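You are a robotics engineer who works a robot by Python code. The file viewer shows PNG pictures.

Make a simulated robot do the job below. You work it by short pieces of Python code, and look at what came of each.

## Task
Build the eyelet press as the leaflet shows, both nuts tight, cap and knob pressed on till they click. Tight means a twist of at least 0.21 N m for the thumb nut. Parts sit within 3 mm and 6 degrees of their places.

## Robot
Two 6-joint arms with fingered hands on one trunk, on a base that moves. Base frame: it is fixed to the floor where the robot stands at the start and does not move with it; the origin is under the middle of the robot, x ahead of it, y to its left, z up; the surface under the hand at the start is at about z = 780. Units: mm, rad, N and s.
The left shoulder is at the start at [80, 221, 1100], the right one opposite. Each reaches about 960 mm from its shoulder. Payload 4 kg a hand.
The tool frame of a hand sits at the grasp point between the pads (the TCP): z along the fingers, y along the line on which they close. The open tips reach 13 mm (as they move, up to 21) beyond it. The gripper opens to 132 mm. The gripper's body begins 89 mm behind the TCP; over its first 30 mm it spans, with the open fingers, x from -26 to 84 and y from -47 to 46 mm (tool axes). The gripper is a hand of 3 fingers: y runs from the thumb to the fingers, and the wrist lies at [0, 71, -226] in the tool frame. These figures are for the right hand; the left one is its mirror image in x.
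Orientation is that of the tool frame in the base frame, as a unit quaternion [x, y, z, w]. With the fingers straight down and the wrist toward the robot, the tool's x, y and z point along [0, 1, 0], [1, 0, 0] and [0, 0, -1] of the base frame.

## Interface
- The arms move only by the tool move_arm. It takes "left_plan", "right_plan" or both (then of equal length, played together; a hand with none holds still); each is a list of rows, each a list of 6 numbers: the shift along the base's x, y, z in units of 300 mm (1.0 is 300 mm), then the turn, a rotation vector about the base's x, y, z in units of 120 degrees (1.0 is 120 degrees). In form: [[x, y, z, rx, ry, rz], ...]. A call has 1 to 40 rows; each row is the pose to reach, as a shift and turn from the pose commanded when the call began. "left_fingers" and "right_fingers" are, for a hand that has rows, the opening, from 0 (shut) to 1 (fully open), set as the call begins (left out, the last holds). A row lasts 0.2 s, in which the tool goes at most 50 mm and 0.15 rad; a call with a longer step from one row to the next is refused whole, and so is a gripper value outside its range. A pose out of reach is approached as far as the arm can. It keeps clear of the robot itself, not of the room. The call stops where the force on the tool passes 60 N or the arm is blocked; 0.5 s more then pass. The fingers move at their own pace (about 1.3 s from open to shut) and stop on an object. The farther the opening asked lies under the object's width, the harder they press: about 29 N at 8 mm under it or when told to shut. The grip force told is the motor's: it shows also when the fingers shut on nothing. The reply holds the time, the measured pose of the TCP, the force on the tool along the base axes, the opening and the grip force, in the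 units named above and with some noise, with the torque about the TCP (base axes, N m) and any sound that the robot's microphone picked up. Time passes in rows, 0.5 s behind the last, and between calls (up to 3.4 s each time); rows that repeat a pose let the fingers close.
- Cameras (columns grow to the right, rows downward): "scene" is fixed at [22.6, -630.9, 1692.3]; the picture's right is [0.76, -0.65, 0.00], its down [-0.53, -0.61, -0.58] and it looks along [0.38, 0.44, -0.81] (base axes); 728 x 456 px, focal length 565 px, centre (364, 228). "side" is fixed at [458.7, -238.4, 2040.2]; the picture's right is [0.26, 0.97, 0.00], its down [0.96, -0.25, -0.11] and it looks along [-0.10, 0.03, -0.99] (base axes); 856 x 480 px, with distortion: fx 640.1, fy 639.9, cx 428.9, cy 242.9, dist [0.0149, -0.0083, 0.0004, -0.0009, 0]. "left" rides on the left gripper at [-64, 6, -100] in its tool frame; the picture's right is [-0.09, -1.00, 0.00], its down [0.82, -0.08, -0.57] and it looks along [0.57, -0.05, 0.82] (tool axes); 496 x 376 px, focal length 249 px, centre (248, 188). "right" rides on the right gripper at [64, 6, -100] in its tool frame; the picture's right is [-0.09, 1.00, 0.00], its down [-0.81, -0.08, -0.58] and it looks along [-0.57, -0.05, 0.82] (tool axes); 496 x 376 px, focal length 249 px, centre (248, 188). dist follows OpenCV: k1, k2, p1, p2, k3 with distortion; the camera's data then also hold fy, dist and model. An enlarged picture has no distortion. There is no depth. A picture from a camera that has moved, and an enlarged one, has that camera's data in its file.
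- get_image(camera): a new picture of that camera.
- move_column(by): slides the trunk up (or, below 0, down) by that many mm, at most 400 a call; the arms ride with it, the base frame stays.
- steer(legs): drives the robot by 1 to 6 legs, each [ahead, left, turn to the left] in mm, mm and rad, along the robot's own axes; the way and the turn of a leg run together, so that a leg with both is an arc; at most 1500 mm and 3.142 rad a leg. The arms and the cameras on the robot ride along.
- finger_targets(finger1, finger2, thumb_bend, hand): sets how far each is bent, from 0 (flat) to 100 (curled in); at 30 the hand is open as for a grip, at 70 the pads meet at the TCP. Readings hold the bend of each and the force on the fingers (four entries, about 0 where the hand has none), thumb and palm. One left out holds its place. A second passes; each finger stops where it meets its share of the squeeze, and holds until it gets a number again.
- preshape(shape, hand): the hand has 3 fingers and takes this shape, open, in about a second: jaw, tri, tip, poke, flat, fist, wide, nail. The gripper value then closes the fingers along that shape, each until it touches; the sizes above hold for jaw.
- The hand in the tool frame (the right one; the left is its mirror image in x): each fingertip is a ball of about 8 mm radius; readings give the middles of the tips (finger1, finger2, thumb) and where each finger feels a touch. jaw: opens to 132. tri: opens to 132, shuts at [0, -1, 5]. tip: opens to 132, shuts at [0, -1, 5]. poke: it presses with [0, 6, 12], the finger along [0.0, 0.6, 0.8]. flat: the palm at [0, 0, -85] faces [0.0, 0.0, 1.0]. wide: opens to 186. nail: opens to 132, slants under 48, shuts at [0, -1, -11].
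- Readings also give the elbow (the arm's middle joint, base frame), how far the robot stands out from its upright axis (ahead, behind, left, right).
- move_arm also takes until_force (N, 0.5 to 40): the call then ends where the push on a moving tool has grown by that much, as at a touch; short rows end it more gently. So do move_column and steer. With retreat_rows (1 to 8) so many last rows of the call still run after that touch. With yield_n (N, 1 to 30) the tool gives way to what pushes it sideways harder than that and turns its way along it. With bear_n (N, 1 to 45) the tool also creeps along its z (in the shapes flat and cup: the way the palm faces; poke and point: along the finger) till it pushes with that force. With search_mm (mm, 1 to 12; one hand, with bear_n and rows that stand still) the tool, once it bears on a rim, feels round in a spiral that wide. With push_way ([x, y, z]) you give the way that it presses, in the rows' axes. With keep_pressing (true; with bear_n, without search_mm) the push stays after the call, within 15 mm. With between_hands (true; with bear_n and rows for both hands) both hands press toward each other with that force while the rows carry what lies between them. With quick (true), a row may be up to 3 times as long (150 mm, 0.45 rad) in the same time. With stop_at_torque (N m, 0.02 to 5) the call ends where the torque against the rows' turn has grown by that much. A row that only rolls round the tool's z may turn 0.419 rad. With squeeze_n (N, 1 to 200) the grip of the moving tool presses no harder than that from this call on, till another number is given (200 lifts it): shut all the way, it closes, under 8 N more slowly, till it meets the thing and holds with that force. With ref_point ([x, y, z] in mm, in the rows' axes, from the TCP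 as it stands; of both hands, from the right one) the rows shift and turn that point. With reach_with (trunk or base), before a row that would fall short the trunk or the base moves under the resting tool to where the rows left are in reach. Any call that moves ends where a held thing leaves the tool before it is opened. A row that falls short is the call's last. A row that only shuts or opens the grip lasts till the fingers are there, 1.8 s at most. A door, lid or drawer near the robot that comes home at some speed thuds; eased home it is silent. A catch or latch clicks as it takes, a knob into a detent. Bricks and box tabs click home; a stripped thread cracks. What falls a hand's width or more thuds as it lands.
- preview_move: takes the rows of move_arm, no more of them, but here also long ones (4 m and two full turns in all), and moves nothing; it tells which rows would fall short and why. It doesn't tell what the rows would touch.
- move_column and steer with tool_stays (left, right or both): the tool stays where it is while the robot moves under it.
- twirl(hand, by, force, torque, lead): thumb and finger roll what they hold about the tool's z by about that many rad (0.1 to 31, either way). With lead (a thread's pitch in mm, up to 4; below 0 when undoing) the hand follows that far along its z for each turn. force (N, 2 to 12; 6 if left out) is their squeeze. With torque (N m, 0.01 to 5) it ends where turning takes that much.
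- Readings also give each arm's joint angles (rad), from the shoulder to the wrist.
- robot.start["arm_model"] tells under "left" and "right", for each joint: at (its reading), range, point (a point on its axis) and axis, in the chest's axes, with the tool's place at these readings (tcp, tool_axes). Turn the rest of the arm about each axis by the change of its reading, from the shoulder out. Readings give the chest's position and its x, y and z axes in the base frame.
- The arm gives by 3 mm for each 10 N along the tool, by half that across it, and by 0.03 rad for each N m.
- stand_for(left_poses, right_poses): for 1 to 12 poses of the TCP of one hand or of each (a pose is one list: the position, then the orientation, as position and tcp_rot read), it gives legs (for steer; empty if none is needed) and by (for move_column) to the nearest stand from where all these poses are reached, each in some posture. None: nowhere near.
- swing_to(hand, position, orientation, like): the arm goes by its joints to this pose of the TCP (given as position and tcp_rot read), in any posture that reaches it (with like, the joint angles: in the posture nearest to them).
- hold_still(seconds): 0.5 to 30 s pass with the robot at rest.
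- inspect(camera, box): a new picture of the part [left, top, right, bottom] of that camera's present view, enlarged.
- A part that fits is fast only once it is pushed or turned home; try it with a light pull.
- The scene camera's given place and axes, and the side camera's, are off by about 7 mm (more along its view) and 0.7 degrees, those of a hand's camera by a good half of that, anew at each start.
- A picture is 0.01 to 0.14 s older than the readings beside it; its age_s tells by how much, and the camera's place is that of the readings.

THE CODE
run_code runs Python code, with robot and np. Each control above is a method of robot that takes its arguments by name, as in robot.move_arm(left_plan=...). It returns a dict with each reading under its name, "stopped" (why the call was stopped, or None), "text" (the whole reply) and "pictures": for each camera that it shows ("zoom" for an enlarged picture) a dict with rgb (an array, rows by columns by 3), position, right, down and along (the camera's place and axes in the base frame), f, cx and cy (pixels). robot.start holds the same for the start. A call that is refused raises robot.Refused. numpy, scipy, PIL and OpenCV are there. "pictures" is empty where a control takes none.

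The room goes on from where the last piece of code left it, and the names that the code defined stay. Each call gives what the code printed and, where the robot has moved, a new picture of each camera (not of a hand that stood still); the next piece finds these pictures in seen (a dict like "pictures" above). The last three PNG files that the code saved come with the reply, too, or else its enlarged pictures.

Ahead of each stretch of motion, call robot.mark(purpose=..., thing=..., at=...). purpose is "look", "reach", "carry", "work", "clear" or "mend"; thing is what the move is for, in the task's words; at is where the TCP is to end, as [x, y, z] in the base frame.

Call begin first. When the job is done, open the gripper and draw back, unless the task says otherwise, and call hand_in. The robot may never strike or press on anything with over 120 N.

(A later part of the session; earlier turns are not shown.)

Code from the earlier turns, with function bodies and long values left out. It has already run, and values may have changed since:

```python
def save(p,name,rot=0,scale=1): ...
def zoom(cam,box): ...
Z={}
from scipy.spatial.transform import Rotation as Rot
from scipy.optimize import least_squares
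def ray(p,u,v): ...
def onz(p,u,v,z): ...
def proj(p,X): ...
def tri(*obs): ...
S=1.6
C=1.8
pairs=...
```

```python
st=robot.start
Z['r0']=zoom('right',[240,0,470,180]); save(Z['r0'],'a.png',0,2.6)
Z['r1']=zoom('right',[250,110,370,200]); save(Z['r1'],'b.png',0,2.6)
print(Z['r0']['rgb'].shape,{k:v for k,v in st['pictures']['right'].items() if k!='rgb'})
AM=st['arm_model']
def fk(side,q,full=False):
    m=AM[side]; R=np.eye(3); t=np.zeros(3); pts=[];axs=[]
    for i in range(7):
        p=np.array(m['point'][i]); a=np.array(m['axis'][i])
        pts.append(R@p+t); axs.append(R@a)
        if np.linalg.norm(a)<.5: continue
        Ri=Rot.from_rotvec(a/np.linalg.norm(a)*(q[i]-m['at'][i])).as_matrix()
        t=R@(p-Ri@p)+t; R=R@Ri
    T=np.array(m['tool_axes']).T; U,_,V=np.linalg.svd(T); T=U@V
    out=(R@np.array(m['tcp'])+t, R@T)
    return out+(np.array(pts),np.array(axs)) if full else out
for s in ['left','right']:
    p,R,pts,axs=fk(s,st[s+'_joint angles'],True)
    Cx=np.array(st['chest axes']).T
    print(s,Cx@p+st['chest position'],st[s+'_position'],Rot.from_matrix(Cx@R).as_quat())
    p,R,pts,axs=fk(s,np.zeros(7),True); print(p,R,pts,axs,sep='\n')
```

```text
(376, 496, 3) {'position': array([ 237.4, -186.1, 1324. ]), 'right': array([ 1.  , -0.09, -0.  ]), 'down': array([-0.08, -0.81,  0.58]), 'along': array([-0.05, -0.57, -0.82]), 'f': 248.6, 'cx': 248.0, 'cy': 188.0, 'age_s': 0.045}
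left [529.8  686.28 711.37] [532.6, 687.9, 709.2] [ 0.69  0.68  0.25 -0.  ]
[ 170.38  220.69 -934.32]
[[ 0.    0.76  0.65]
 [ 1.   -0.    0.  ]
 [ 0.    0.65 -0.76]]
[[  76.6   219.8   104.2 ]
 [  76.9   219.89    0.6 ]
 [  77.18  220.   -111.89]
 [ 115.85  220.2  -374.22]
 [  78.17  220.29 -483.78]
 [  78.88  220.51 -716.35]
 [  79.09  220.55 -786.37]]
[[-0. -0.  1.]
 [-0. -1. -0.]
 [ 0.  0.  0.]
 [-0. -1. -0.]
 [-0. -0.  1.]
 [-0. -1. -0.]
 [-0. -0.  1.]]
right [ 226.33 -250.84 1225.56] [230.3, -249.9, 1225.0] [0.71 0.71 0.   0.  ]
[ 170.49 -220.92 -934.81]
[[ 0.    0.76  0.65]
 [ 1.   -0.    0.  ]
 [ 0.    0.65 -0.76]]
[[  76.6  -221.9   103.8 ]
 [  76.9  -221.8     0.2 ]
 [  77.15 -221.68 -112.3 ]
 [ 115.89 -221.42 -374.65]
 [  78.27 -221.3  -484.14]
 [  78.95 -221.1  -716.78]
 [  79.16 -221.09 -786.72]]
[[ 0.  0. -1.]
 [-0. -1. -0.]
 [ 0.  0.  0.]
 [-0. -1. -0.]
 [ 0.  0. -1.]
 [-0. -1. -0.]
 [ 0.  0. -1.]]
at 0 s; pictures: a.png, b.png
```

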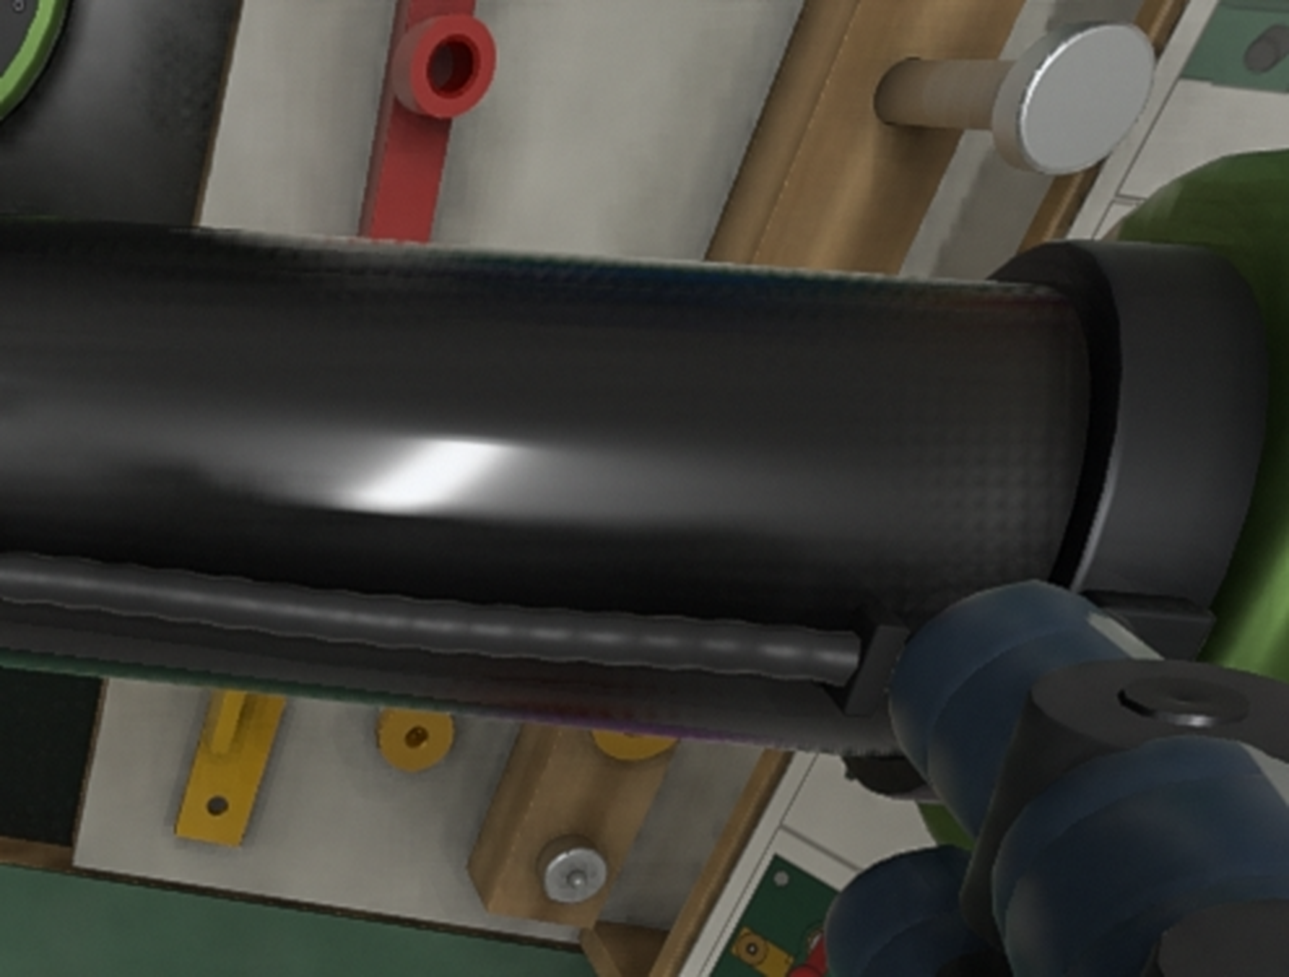

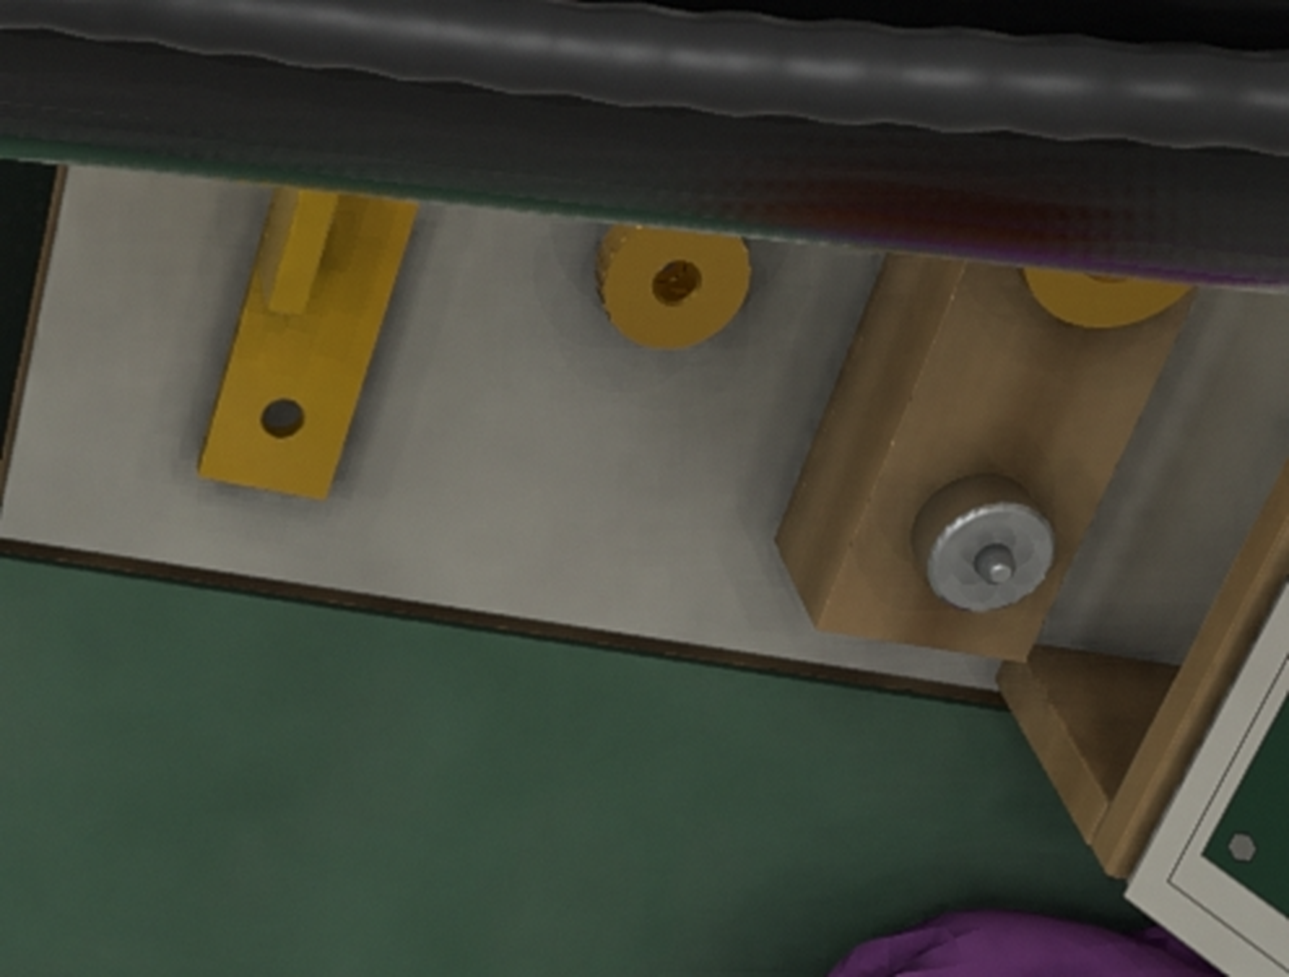

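```python
OBS=[]  # (cam, picdict, name, u, v, sigma)
def ob(cam,p,sc,d,sig=1.0):
    for k,(u,v) in d.items(): OBS.append((cam,p,k,(u+.5)/sc-.5,(v+.5)/sc-.5,sig))
CE={c:np.zeros(6) for c in ['side','scene','right','left']}
def camR(p):
    M=np.array([p['right'],p['down'],p['along']],float).T; U,_,V=np.linalg.svd(M); return U@V
def corr(p,cam,e=None):
    e=CE[cam] if e is None else e
    R=camR(p); R2=R@Rot.from_rotvec(e[:3]).as_matrix()
    q=dict(p); q.update(position=np.array(p['position'],float)+R@e[3:],right=R2[:,0],down=R2[:,1],along=R2[:,2]); return q
PT={}; PRI={}; CONS=[]
def bundle(show=True):
    names=sorted({o[2] for o in OBS}); names=[n for n in names if len({id(o[1]) for o in OBS if o[2]==n})>1 or n in PRI]
    obs=[o for o in OBS if o[2] in names]; cams=list(CE)
    hp=[]
    for o in obs:
        if o[0] in('left','right'):
            key=o[1].get('grp',id(o[1]))
            if key not in hp: hp.append(key)
    x0=[CE[c] for c in cams]+[np.zeros(6) for h in hp]
    for n in names:
        if n in PT: x0.append(PT[n])
        else:
            oo=[(corr(o[1],o[0]),o[3],o[4]) for o in obs if o[2]==n]
            x0.append(tri(*oo)[0] if len(oo)>1 else np.array(PRI[n][0],float))
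    x0=np.concatenate(x0); nc=6*(len(cams)+len(hp)); idx={n:nc+3*i for i,n in enumerate(names)}
    pics={}
    for o in obs: pics.setdefault(id(o[1]),[]).append(o)
    def res(x,det=False):
        r=[];D=[]
        for oo in pics.values():
            c,p=oo[0][0],oo[0][1]; e=x[6*cams.index(c):][:6].copy()
            if c in('left','right'): e+=x[6*(len(cams)+hp.index(p.get('grp',id(p)))):][:6]
            q=corr(p,c,e); X=np.array([x[idx[o[2]]:][:3] for o in oo]); uv=proj(q,X)
            d=(uv-np.array([[o[3],o[4]] for o in oo]))
            r.append((d/np.array([[o[5]] for o in oo])).ravel())
            if det: D+=[(c,o[2],dd) for o,dd in zip(oo,d)]
        for i,c in enumerate(cams):
            s=np.array([.007]*3+[3.5,3.5,6]); s=s*(.55 if c in('left','right') else 1)
            r.append(x[6*i:6*i+6]/s)
        for i in range(len(hp)): r.append(x[6*(len(cams)+i):][:6]/np.array([.002]*3+[.35]*3))
        for n,(v,s) in PRI.items():
            if n in idx: r.append((x[idx[n]:][:3]-v)/np.array(s))
        P={n:x[idx[n]:][:3] for n in names}
        for f in CONS:
            try: r.append(np.atleast_1d(f(P)))
            except KeyError: pass
        return (D if det else np.concatenate(r))
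    s=least_squares(res,x0,loss='soft_l1',x_scale='jac',f_scale=2.0)
    for i,c in enumerate(cams): CE[c]=s.x[6*i:6*i+6]
    cov=np.linalg.pinv(s.jac.T@s.jac); sd=np.sqrt(np.diag(cov))
    for n in names: PT[n]=s.x[idx[n]:][:3]
    if show:
        for c in cams: print(c,np.degrees(CE[c][:3]),CE[c][3:])
        for n in names: print(n,PT[n],sd[idx[n]:][:3])
        print('cost',s.cost,[(c,n,d) for c,n,d in res(s.x,True) if np.abs(d).max()>2])
pp=dict(pairs); pp.pop('rackc1'); pp.pop('fc1');pp.pop('fc2')
ob('side',Z['s2'],1.6,{k:v[0] for k,v in pp.items()}); ob('scene',Z['c1'],1.8,{k:v[1] for k,v in pp.items()})
ob('side',Z['s2'],1.6,{'rackc1':(96,504)})
Z['r0']['grp']=Z['r1']['grp']='r0'
ob('right',Z['r1'],2.6,{'fenceholeR':(283,417),'nutR':(677,282),'anviltip':(999,567),'rackc1':(818,628),'rackc2':(1027,661)})
ob('right',Z['r0'],2.6,{'leverboss':(453,66),'ramtop':(1090,93)})
ob('scene',Z['c1'],1.8,{'ramtop':(643,88)})
ob('side',Z['s4'],1.8,{'head':(828,208),'boltFL':(996,115),'forkRo':(805,589),'forkRi':(855,589),'forkLi':(957,590),'forkLo':(1008,591),'pinholeR':(789,674),'pinholeLi':(940,675),'ramtop':(27,586)})
ob('scene',Z['c2'],1.8,{'head':(553,443),'boltFL':(413,603),'forkRo':(832,201),'forkRi':(818,179),'forkLi':(787,135),'forkLo':(773,114),'pinholeR':(888,225),'pinholeLi':(842,159)})
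CONS.append(lambda P:[(P['fenceholeR'][2]-P['fenceholeL'][2])/.3,(P['nutR'][2]-P['nutL'][2])/.3,(P['rackc2'][2]-P['rackc3'][2])/.3,(P['rackc2'][2]-P['rackc1'][2])/.3])
bundle()
```

```text
side [-0.11  0.77 -0.5 ] [ 1.04  2.16 -0.84]
scene [-0.28  0.48 -0.57] [0.4  0.66 3.73]
right [-0.08 -0.18  0.11] [-0.82  0.37 -0.65]
left [-0. -0. -0.] [0. 0. 0.]
anviltip [ 416.83 -474.25  845.32] [3.21 3.51 5.86]
boltFL [436.25  58.28 811.27] [3.69 3.96 7.23]
bush [ 435.01 -407.4   836.83] [3.27 3.3  6.14]
fenceholeL [ 310.96 -338.47  793.52] [3.02 3.17 6.39]
fenceholeR [ 275.93 -451.98  793.5 ] [3.   3.5  6.39]
forkLi [ 535.23  -28.2  1023.73] [3.6  3.18 5.22]
forkLo [ 538.2   -17.83 1023.51] [3.63 3.23 5.26]
forkRi [ 529.68  -49.01 1023.58] [3.54 3.09 5.14]
forkRo [ 526.96  -59.09 1023.35] [3.51 3.05 5.11]
head [449.89 -15.94 939.14] [3.37 3.31 5.79]
leverboss [ 349.03 -196.23  841.56] [2.99 2.94 6.36]
leverend1 [ 349.42 -133.7   811.27] [3.15 3.16 6.79]
leverend2 [ 368.7  -137.07  811.38] [3.2  3.15 6.8 ]
nutL [ 380.53 -365.58  804.65] [3.16 3.22 6.28]
nutR [ 357.66 -423.08  804.66] [3.1  3.38 6.28]
pinholeLi [ 552.82  -33.46 1008.35] [3.71 3.21 5.35]
pinholeR [ 544.54  -64.57 1007.85] [3.61 3.07 5.24]
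rackc1 [ 386.65 -496.37  827.6 ] [3.18 3.66 6.07]
rackc2 [ 432.21 -508.65  827.63] [3.35 3.73 6.07]
rackc3 [ 472.65 -180.94  827.65] [3.48 3.12 6.08]
ramtop [ 488.11 -215.78  917.78] [3.35 2.84 5.29]
cost 8.170934208512945 []
at 0 s; pictures: none, as the robot has not moved
```

```python
Z['sb']=zoom('side',[180,225,610,480]); save(Z['sb'],'a.png',0,1.8)
Z['cb']=zoom('scene',[230,10,700,390]); save(Z['cb'],'b.png',0,2.0)
Z['sx']=zoom('side',[570,215,856,480]); save(Z['sx'],'c.png',0,1.8)
```

```text
at 0 s; pictures: a.png, b.png, c.png
```

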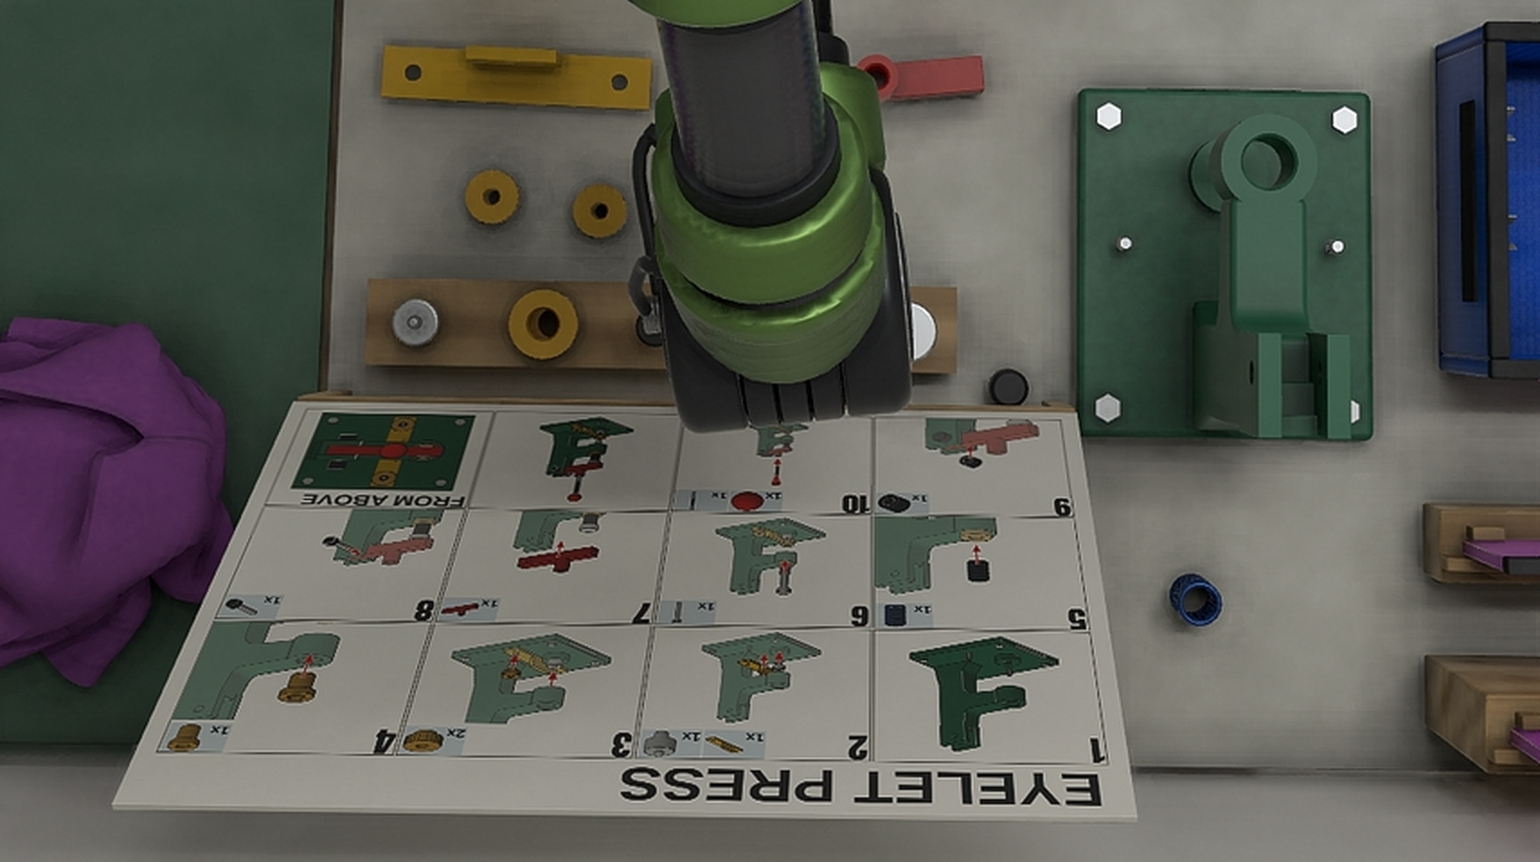

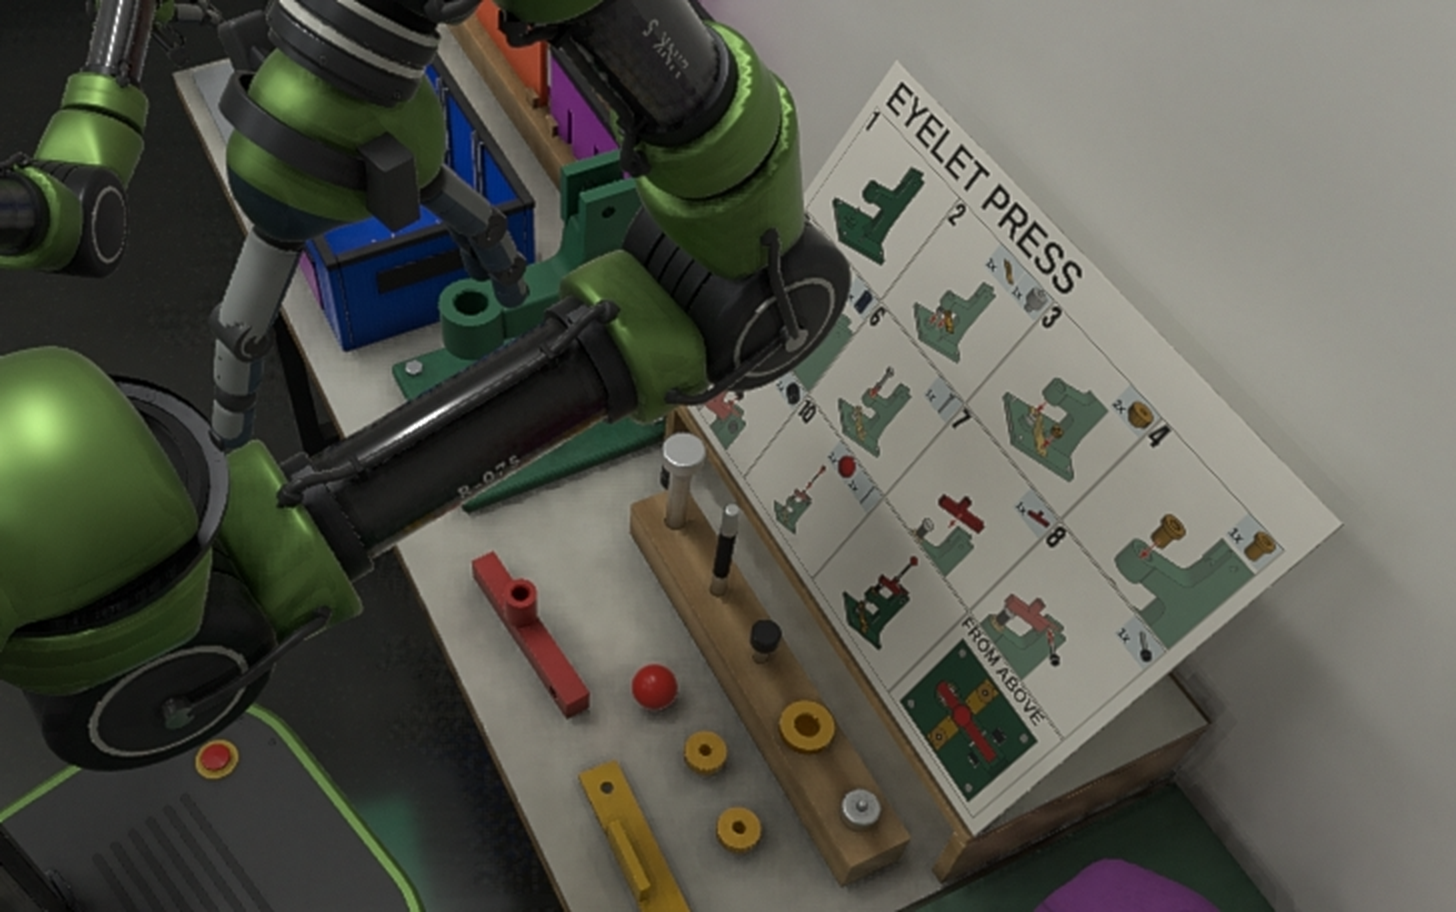

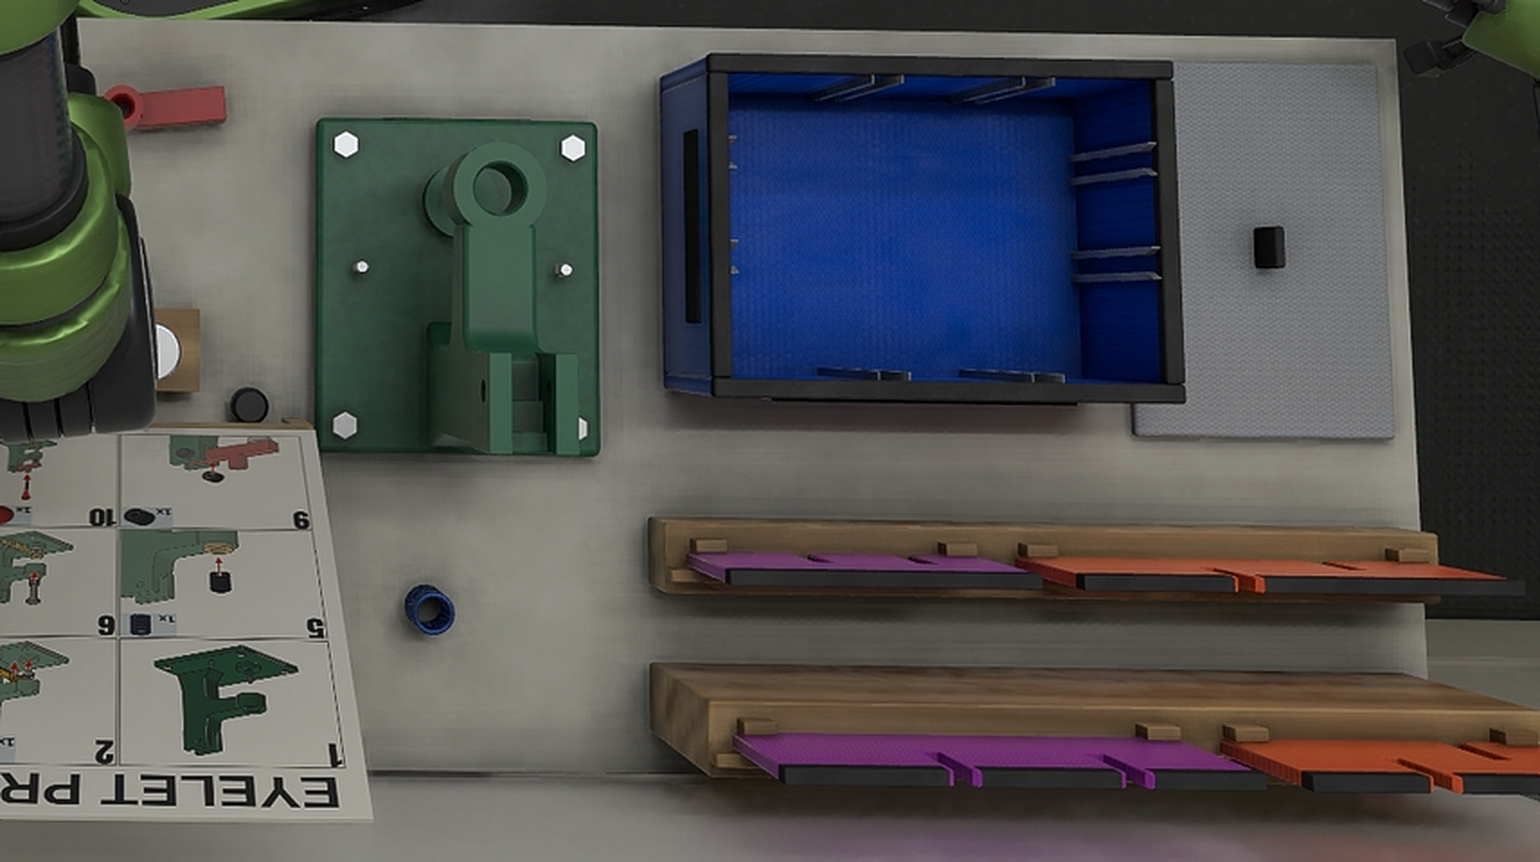

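```python
ob('side',Z['sb'],1.8,{'lfTL':(1136,817),'lfTR':(114,804),'lfBR':(294,402)},1.2)
ob('scene',Z['cb'],2.0,{'lfTL':(895,62),'lfTR':(1340,525),'lfBR':(973,834)},1.2)
ob('side',Z['sx'],1.8,{'tabFL':(1394,40)},1.2); ob('scene',Z['cb'],2.0,{'tabFL':(174,75)},1.2)
ob('side',Z['sx'],1.8,{'boxFR':(708,56),'boxBR':(714,398)},1.5); ob('scene',Z['c2'],1.8,{'boxFR':(203,356),'boxBR':(709,199)},2)
bundle(False)
sd=lambda k:corr(Z[k],'side')
def pz(k,cam,sc,u,v,z): return onz(corr(Z[k],cam),(u+.5)/sc-.5,(v+.5)/sc-.5,z)
zb=PT['boltFL'][2]
B={n:pz('s4','side',1.8,u,v,zb) for n,(u,v) in dict(FR=(473,107),FL=(996,115),BR=(471,753)).items()}
ey=B['FL']-B['FR']; ex=B['BR']-B['FR']; print(np.linalg.norm(ey),np.linalg.norm(ex),np.degrees(np.arctan2(ex[1],ex[0])),np.degrees(np.arctan2(ey[1],ey[0]))-90)
TH=np.radians(-14.8)
def setT(th,o):
    global RT,OT,TH
    TH=th; RT=Rot.from_rotvec([0,0,th]).as_matrix(); OT=np.array([o[0],o[1],0.])
setT(TH,PT['head'])
toT=lambda X:(np.asarray(X,float)-OT)@RT
toB=lambda X:np.asarray(X,float)@RT.T+OT
for n in PT: print(n,toT(PT[n]))
for n in B: print(n,toT(B[n]))
for n,(k,sc,u,v,z) in dict(studR=('s4',1.8,510,388,zb+15),studL=('s4',1.8,980,396,zb+15),cap=('s4',1.8,252,707,812),spring=('s1',1.6,652,697,820),lfBL=('sb',1.8,1076,410,PT['lfBR'][2]),
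    baseFR=('s4',1.8,405,48,800),baseBL=('s4',1.8,1058,825,800),armR=('s4',1.8,745,400,935),armL=('s4',1.8,910,400,935),headR=('s4',1.8,722,208,939),headin=('s4',1.8,768,208,939),forkback=('s4',1.8,805,819,1023),colF=('s4',1.8,662,518,803),
    tabFR=('sb',1.8,340,10,788),tabF=('sx',1.8,600,28,788),wall=('sx',1.8,500,770,788),rk1=('sx',1.8,650,517,800),rk2=('sx',1.8,650,663,788),pur=('sx',1.8,730,570,920),boxFL=('sx',1.8,1172,62,PT['boxFR'][2]),
    f1=('s2',1.6,125,83,793),f2=('s2',1.6,120,175,793),f3=('s2',1.6,610,106,793),f4=('s2',1.6,604,198,793),rib1=('s2',1.6,275,84,815),rib2=('s2',1.6,441,91,815),rib3=('s2',1.6,273,106,815)).items():
    print(n,toT(pz(k,'side',sc,u,v,z)))
print('shoulders',toT([80,221,0]),toT([80,-221,0]),toT([0,0,0]))
```

```text
134.98112768919535 164.37974807763507 -15.218875136303323 -15.219004111573454
anviltip [  85.31 -451.7   844.97]
boltFL [-32.17  68.33 810.76]
bush [  85.79 -382.4   836.48]
fenceholeL [ -51.84 -347.47  793.17]
fenceholeR [ -56.66 -466.21  793.15]
forkLi [  85.68    9.98 1023.4 ]
forkLo [  85.9    20.77 1023.17]
forkRi [  85.63  -11.58 1023.26]
forkRo [  85.57  -22.02 1023.04]
head [  0.     0.   938.78]
leverboss [ -51.42 -200.18  841.27]
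leverend1 [ -67.05 -139.6   810.91]
leverend2 [ -47.54 -137.92  811.02]
nutL [  22.39 -355.88  804.29]
nutR [  14.99 -417.35  804.3 ]
pinholeLi [ 104.04    9.4  1008.  ]
pinholeR [ 103.99  -22.82 1007.53]
rackc1 [  61.8  -480.83  827.22]
rackc2 [ 109.   -481.03  827.25]
rackc3 [  64.23 -153.75  827.27]
ramtop [  88.1  -183.51  917.49]
boxBR [110.13 122.97 899.69]
boxFR [-77.2  123.86 899.66]
lfBR [ 127.36 -508.12  872.28]
lfTL [ 279.26  -94.85 1131.19]
lfTR [ 276.76 -511.06 1126.78]
tabFL [-103.59  574.14  793.45]
FR [-33.14 -66.65 810.76]
FL [-32.15  68.32 810.76]
BR [131.24 -67.85 810.76]
studR [ 39.22 -59.37 825.76]
studL [ 40.39  59.71 825.76]
cap [ 119.98 -123.56  812.  ]
spring [238.05 -18.41 820.  ]
lfBL [129.14 -92.45 872.28]
baseFR [-49.26 -83.01 800.  ]
baseBL [149.1   83.81 800.  ]
armR [ 44.15 -18.97 935.  ]
armL [ 43.88  19.1  935.  ]
headR [  0.24 -24.52 939.  ]
headin [  0.16 -13.91 939.  ]
forkback [ 133.56  -22.62 1023.  ]
colF [ 71.68 -17.58 803.  ]
tabFR [ -93.38 -510.97  788.  ]
tabF [-107.32   90.89  788.  ]
wall [331.32  24.65 788.  ]
rk1 [184.   112.48 800.  ]
rk2 [269.75 113.94 788.  ]
pur [200.16 123.06 920.  ]
boxFL [-75.49 382.1  899.66]
f1 [ -71.95 -483.61  793.  ]
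f2 [ -42.49 -484.27  793.  ]
f3 [ -65.87 -328.99  793.  ]
f4 [ -36.38 -330.36  793.  ]
rib1 [ -69.57 -431.94  815.  ]
rib2 [ -67.8  -379.95  815.  ]
rib3 [ -62.63 -432.38  815.  ]
shoulders [-418.16  134.49    0.  ] [-305.25 -292.84    0.  ] [-439.05  -99.61    0.  ]
at 0 s; pictures: none, as the robot has not moved
```

```python
setT(np.radians(-15.2),PT['head'])
Z['cf']=zoom('scene',[340,315,460,420]); save(Z['cf'],'a.png',0,2.2)
Z['ca']=zoom('scene',[400,290,520,370]); save(Z['ca'],'b.png',0,2.2)
save(zoom('side',[372,418,432,452]),'c.png',180,1.8)
```

```text
at 0 s; pictures: a.png, b.png, c.png
```

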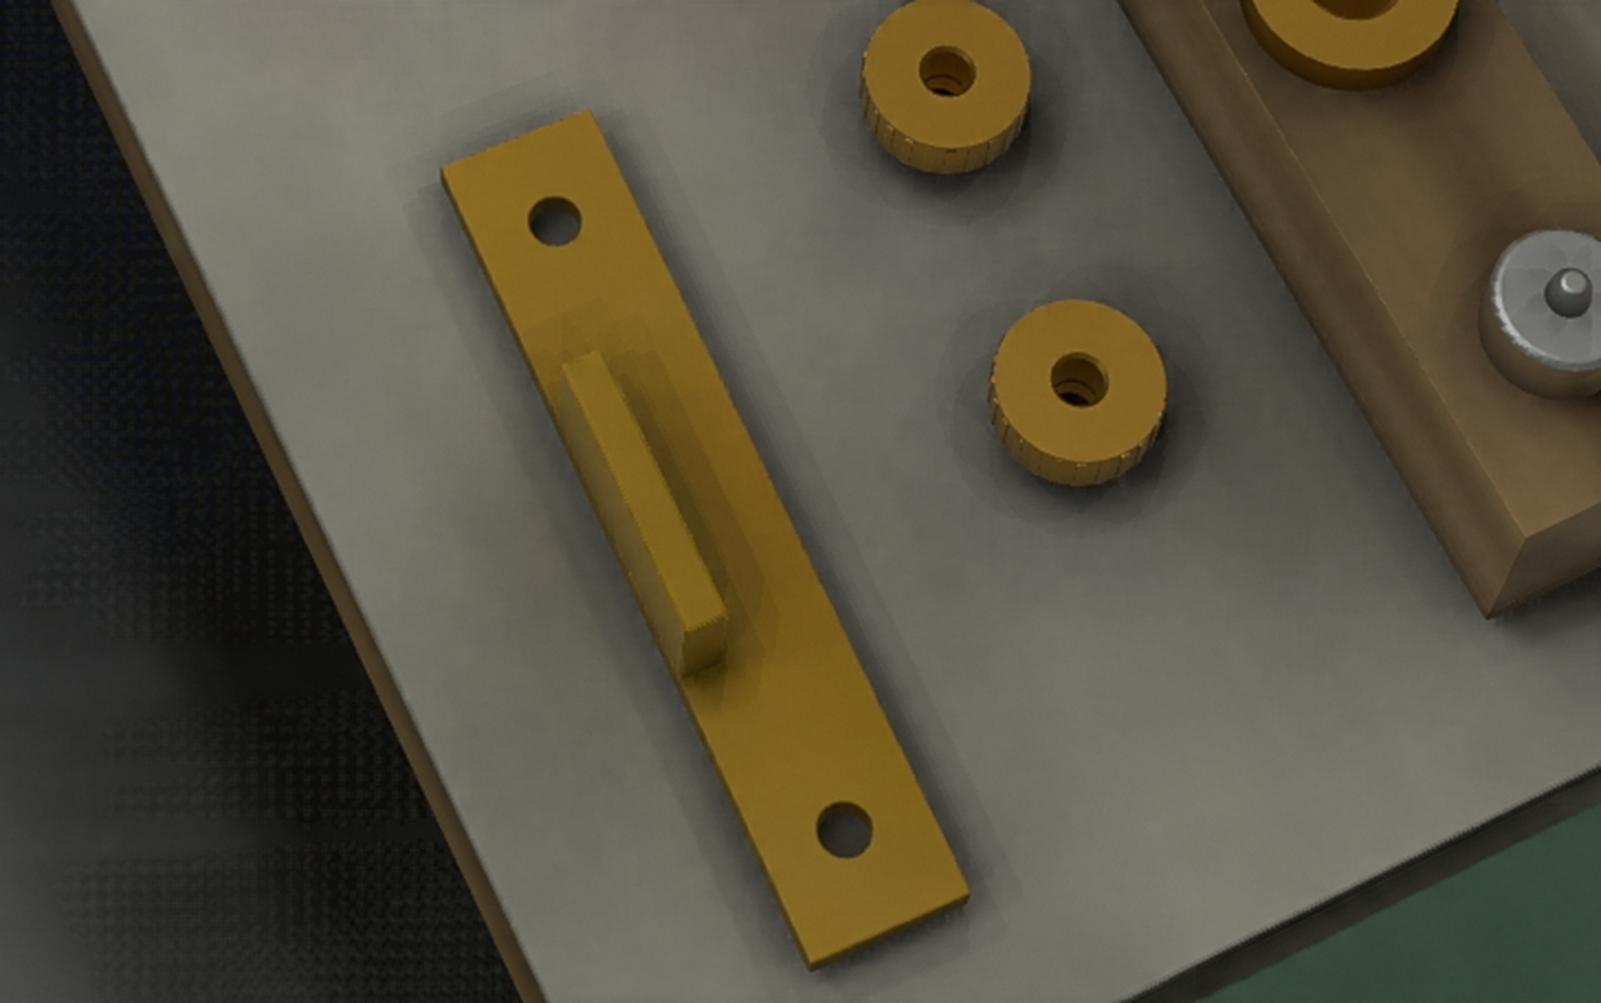

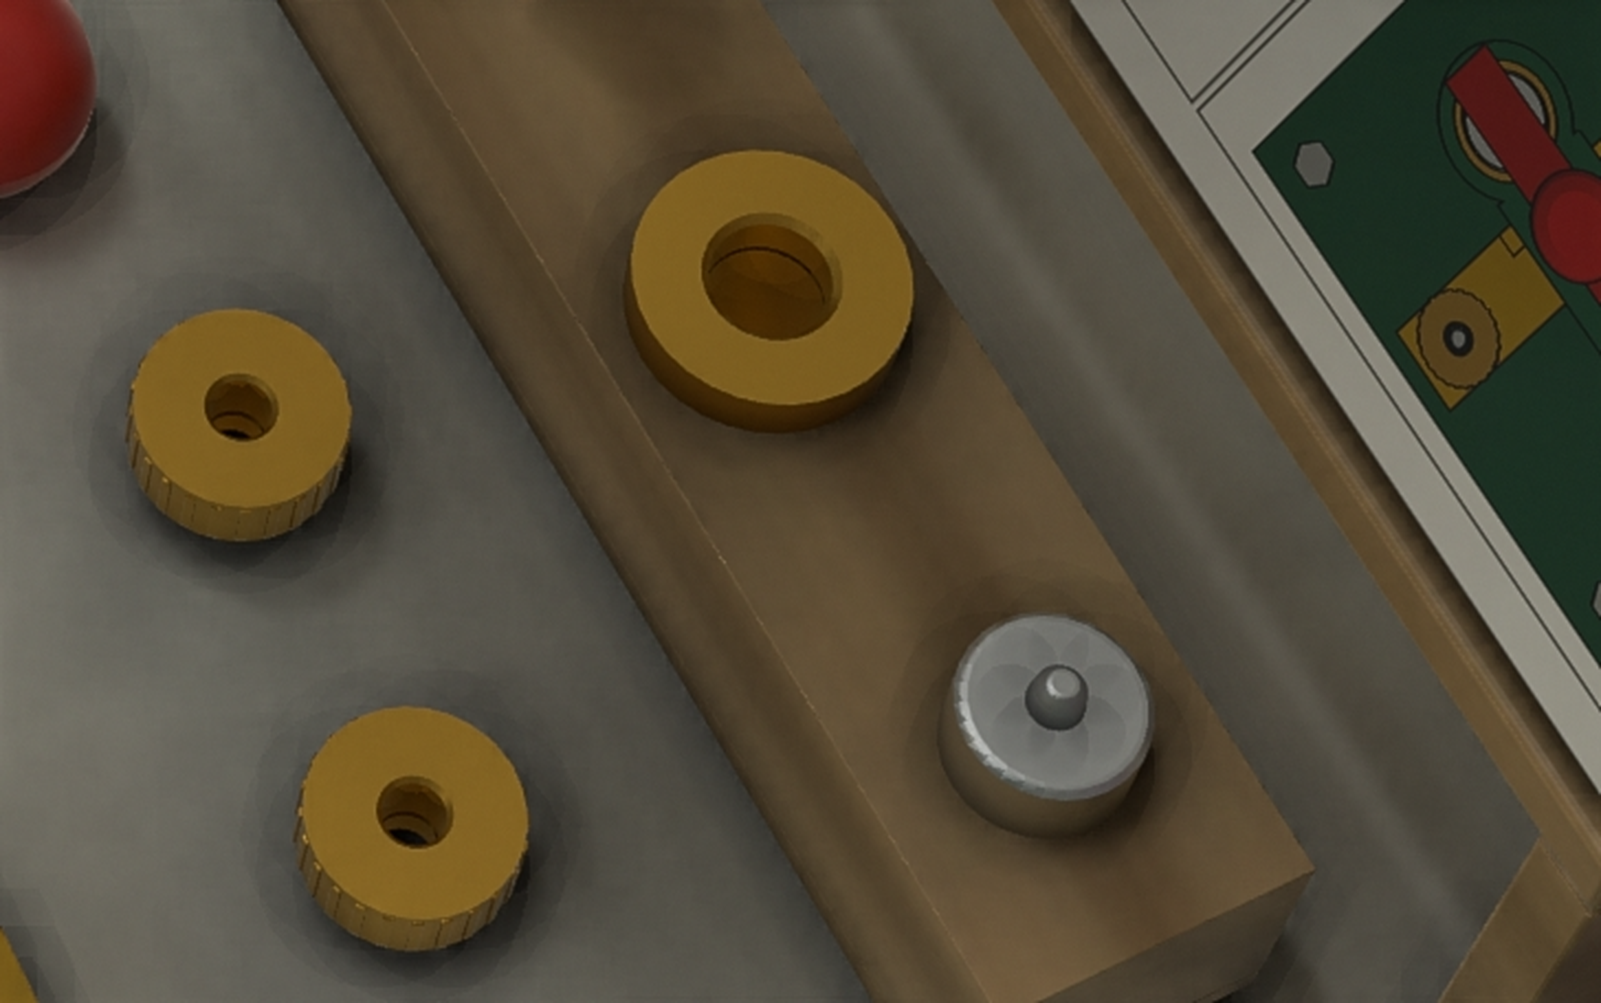

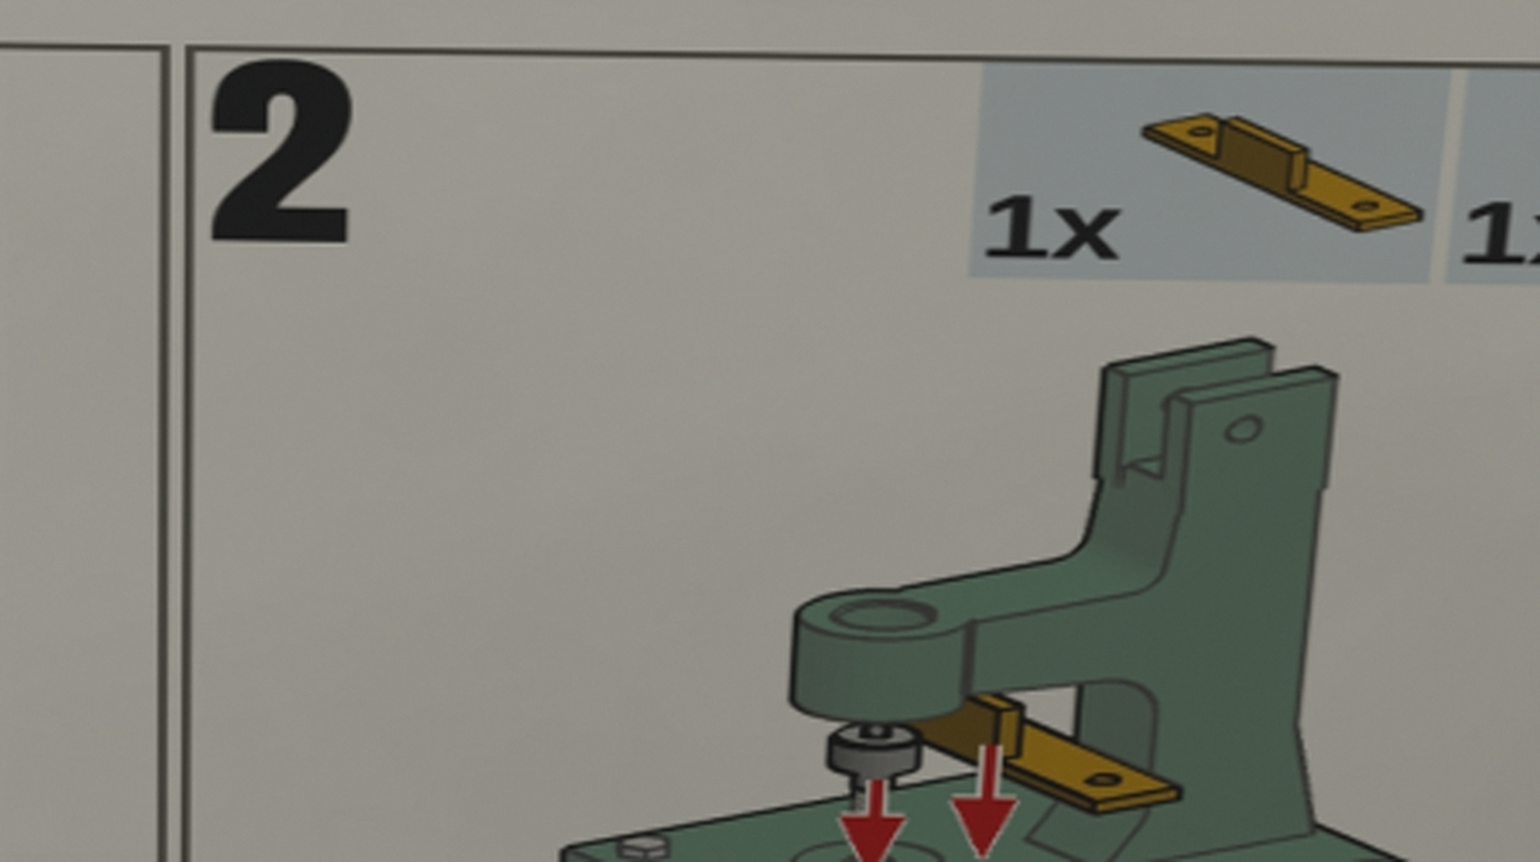

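```python
def vh(k,cam,sc,top,bot,ztop=None,zbot=None):
    p=corr(Z[k],cam); f=lambda a:((a[0]+.5)/sc-.5,(a[1]+.5)/sc-.5)
    if ztop is not None: X=onz(p,*f(top),ztop); o,d=ray(p,*f(bot))
    else: X=onz(p,*f(bot),zbot); o,d=ray(p,*f(top))
    t=((X-o)[:2]@d[:2])/(d[:2]@d[:2]); return toT(X),(o+t*d)[2]
print('rib',vh('cf','scene',2.2,(724,615),(723,661),zbot=793.1))
print('plate',vh('cf','scene',2.2,(968,894),(967,905),ztop=793.1))
print('rack',vh('cf','scene',2.2,(1527,536),(1490,617),ztop=827.2))
print('anvil',vh('ca','scene',2.2,(1040,797),(1030,837),zbot=827.2))
print('nut',vh('ca','scene',2.2,(410,919),(408,951),ztop=804.3))
print('bush',vh('ca','scene',2.2,(765,404),(760,432),zbot=827.2))
print('head',vh('c2','scene',1.8,(545,501),(553,584),ztop=938.8))
for nm,k,z,a,b in [('anvil','ca',840,(953,706),(1151,706)),('bush','ca',836.5,(631,275),(913,275)),('bushin','ca',836.5,(702,275),(843,275)),('nut','ca',804,(302,812),(528,812)),('nutin','ca',804,(377,812),(453,812)),('fh','cf',793,(816,829),(873,829))]:
    print(nm,np.linalg.norm(pz(k,'scene',2.2,*a,z)-pz(k,'scene',2.2,*b,z)))
print('stud',np.linalg.norm(pz('s4','side',1.8,498,388,826)-pz('s4','side',1.8,523,388,826)),np.linalg.norm(pz('s4','side',1.8,487,374,806)-pz('s4','side',1.8,487,406,806)))

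def ik(side,pos,R,chest,q0,Cx=np.eye(3)):
    m=AM[side]; rg=np.array(m['range']); I=[0,1,3,4,5,6]
    def f(x):
        q=np.zeros(7); q[I]=x; p,Rr=fk(side,q)
        return np.r_[(p+chest-pos)/100,Rot.from_matrix(Rr@R.T).as_rotvec()]
    x0=np.clip(np.array(q0)[I],rg[I,0]+1e-3,rg[I,1]-1e-3)
    s=least_squares(f,x0,bounds=(rg[I,0],rg[I,1])); q=np.zeros(7); q[I]=s.x
    return q,np.linalg.norm(s.fun)
def ikall(side,pos,R,chest):
    out=[]
    for q5 in(-2.2,-.8,.8,2.2):
        for q6 in(-1,1):
            for q7 in (-2,0,2):
                q,e=ik(side,pos,R,chest,[0,.4,0,1.3,q5,q6,q7])
                if e<1e-3 and not any(np.abs(q-o).max()<.02 for o in out): out.append(q)
    return out
def RTool(z,y):
    z=np.array(z,float);z/=np.linalg.norm(z);y=np.array(y,float);y-=z*(y@z);y/=np.linalg.norm(y)
    return RT@np.array([np.cross(y,z),y,z]).T
def tilt(dirxy,deg):
    d=np.array(dirxy,float);d/=np.linalg.norm(d);a=np.radians(deg);return [d[0]*np.sin(a),d[1]*np.sin(a),-np.cos(a)]
def test(side,P,R,cz):
    ch=np.array([3.4,1.1,cz])
    for q in ikall(side,toB(P),R,ch):
        p,_,pts,_=fk(side,q,True); print('   ',cz,q[[0,1,3,4,5,6]],'elbow',toT(pts[3]+ch).round(),'wrist',toT(pts[5]+ch).round())
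D=[0,0,-1]
cases=[('fence pick',[-55,-460,800],RTool(D,[-1,0,0])),('fence place',[40,-55,815],RTool(D,[-1,0,0])),
('fence pick tilt',[-65,-420,805],RTool(tilt([0,1],40),[-1,0,0])),('fence place tilt',[28,-15,820],RTool(tilt([0,1],40),[-1,0,0])),
('anvil pick',[85,-452,835],RTool(tilt([1,0],38),[0,1,0])),('anvil place',[0,0,825],RTool(tilt([1,0],38),[0,1,0])),
('anvil place from right',[0,0,825],RTool(tilt([0,1],38),[-1,0,0])),('pin',[104,-30,1008],RTool([0,1,0],[-1,0,0])),('pin yup',[104,-30,1008],RTool([0,1,0],[0,0,1])),('knob',[40,0,1130],RTool(D,[-1,0,0]))]
for n,P,R in cases:
    print(n)
    for cz in(1300,1450): test('right',P,R,cz)
```

```text
rib (array([ -58.59, -433.01,  793.1 ]), np.float64(814.2779304045866))
plate (array([ -39.77, -485.72,  793.1 ]), np.float64(787.6991922918756))
rack (array([  65.12, -481.17,  827.2 ]), np.float64(790.0946052848027))
anvil (array([  81.33, -462.16,  827.2 ]), np.float64(839.0843204231838))
nut (array([  10.18, -430.85,  804.3 ]), np.float64(793.9950082042263))
bush (array([  79.18, -398.1 ,  827.2 ]), np.float64(835.196947964657))
head (array([-11.95, -22.01, 938.8 ]), np.float64(900.8685360042944))
anvil 25.498174731892274
bush 37.85962186816101
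bushin 18.92984873832934
nut 29.98247098963014
nutin 10.08260042384269
fh 9.547613204817804
stud 6.3256021942555725 8.188255650052735
fence pick
    1300 [ 1.02 -0.34  2.29 -2.68  1.42 -0.7 ] elbow [-367. -233.  934.] wrist [-126. -460. 1026.]
    1300 [ 1.02 -0.34  2.29  0.46 -1.42  2.44] elbow [-367. -233.  934.] wrist [-126. -460. 1026.]
    1450 [ 1.02 -0.36  1.86 -2.6   1.03 -0.93] elbow [-372. -228. 1086.] wrist [-126. -460. 1026.]
    1450 [ 1.02 -0.36  1.86  0.54 -1.03  2.22] elbow [-372. -228. 1086.] wrist [-126. -460. 1026.]
fence place
    1300 [-0.46 -0.    2.02 -0.44 -1.47 -2.5 ] elbow [-274. -269.  925.] wrist [ -31.  -55. 1041.]
    1300 [-0.46 -0.    2.02  2.7   1.47  0.64] elbow [-274. -269.  925.] wrist [ -31.  -55. 1041.]
    1450 [-0.46 -0.05  1.63 -0.5  -1.08 -2.29] elbow [-288. -281. 1074.] wrist [ -31.  -55. 1041.]
    1450 [-0.46 -0.05  1.63  2.64  1.08  0.85] elbow [-288. -281. 1074.] wrist [ -31.  -55. 1041.]
fence pick tilt
    1300 [ 1.29 -0.16  2.   -2.17  1.81 -0.49] elbow [-313. -275.  924.] wrist [-136. -565.  978.]
    1300 [ 1.28 -0.16  2.    0.97 -1.81  2.65] elbow [-313. -275.  924.] wrist [-136. -565.  978.]
    1450 [ 1.29 -0.13  1.53 -2.21  1.55 -0.85] elbow [-309. -283. 1074.] wrist [-136. -565.  978.]
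    1450 [ 1.29 -0.13  1.53  0.93 -1.55  2.29] elbow [-309. -283. 1074.] wrist [-136. -565.  978.]
fence place tilt
    1300 [-0.21 -0.22  2.1   0.18 -0.95 -2.43] elbow [-343. -315.  926.] wrist [ -43. -160.  993.]
    1450 [-0.21 -0.21  1.65  0.29 -0.52 -2.58] elbow [-340. -313. 1076.] wrist [ -43. -160.  993.]
    1450 [-0.21 -0.21  1.65 -2.85  0.52  0.56] elbow [-340. -313. 1076.] wrist [ -43. -160.  993.]
anvil pick
    1300 [ 0.6  -0.29  2.21 -0.52 -1.15 -1.64] elbow [-369. -270.  930.] wrist [ -54. -381. 1013.]
    1300 [ 0.6  -0.29  2.21  2.62  1.15  1.5 ] elbow [-369. -270.  930.] wrist [ -54. -381. 1013.]
    1450 [ 0.6  -0.3   1.78 -0.69 -0.78 -1.34] elbow [-372. -269. 1081.] wrist [ -54. -381. 1013.]
    1450 [ 0.6  -0.3   1.78  2.45  0.78  1.8 ] elbow [-372. -269. 1081.] wrist [ -54. -381. 1013.]
anvil place
    1450 [-0.89  0.07  1.39 -0.82 -1.9  -0.27] elbow [-276. -236. 1079.] wrist [-139.   71. 1003.]
    1450 [-0.88  0.07  1.39  2.32  1.9   2.87] elbow [-276. -236. 1079.] wrist [-139.   71. 1003.]
anvil place from right
    1300 [-0.33 -0.25  2.15  0.04 -0.98 -2.31] elbow [-350. -326.  928.] wrist [ -71. -139. 1003.]
    1450 [-0.33 -0.25  1.71  0.07 -0.54 -2.34] elbow [-350. -326. 1078.] wrist [ -71. -139. 1003.]
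pin
    1300 [ 0.15 -0.09  2.02  1.21 -0.82 -2.64] elbow [-298. -293.  923.] wrist [  33. -256. 1008.]
    1300 [ 0.15 -0.09  2.02 -1.93  0.82  0.5 ] elbow [-298. -293.  923.] wrist [  33. -256. 1008.]
    1450 [ 0.15 -0.1   1.59 -1.49  0.76 -0.12] elbow [-302. -294. 1073.] wrist [  33. -256. 1008.]
pin yup
    1300 [ 0.17  0.15  1.95  0.91 -1.84 -1.09] elbow [-208. -285.  936.] wrist [ 104. -256. 1079.]
    1300 [ 0.17  0.15  1.95 -2.23  1.84  2.05] elbow [-208. -285.  936.] wrist [ 104. -256. 1079.]
    1450 [ 0.17  0.07  1.61  0.87 -1.57 -1.43] elbow [-239. -288. 1079.] wrist [ 104. -256. 1079.]
    1450 [ 0.17  0.07  1.61 -2.28  1.57  1.71] elbow [-239. -288. 1079.] wrist [ 104. -256. 1079.]
knob
    1450 [-0.56  0.34  2.14 -0.52 -1.91 -2.64] elbow [-194. -177. 1109.] wrist [ -31.    0. 1356.]
    1450 [-0.56  0.34  2.14  2.62  1.91  0.5 ] elbow [-194. -177. 1109.] wrist [ -31.    0. 1356.]
at 0 s; pictures: none, as the robot has not moved
```

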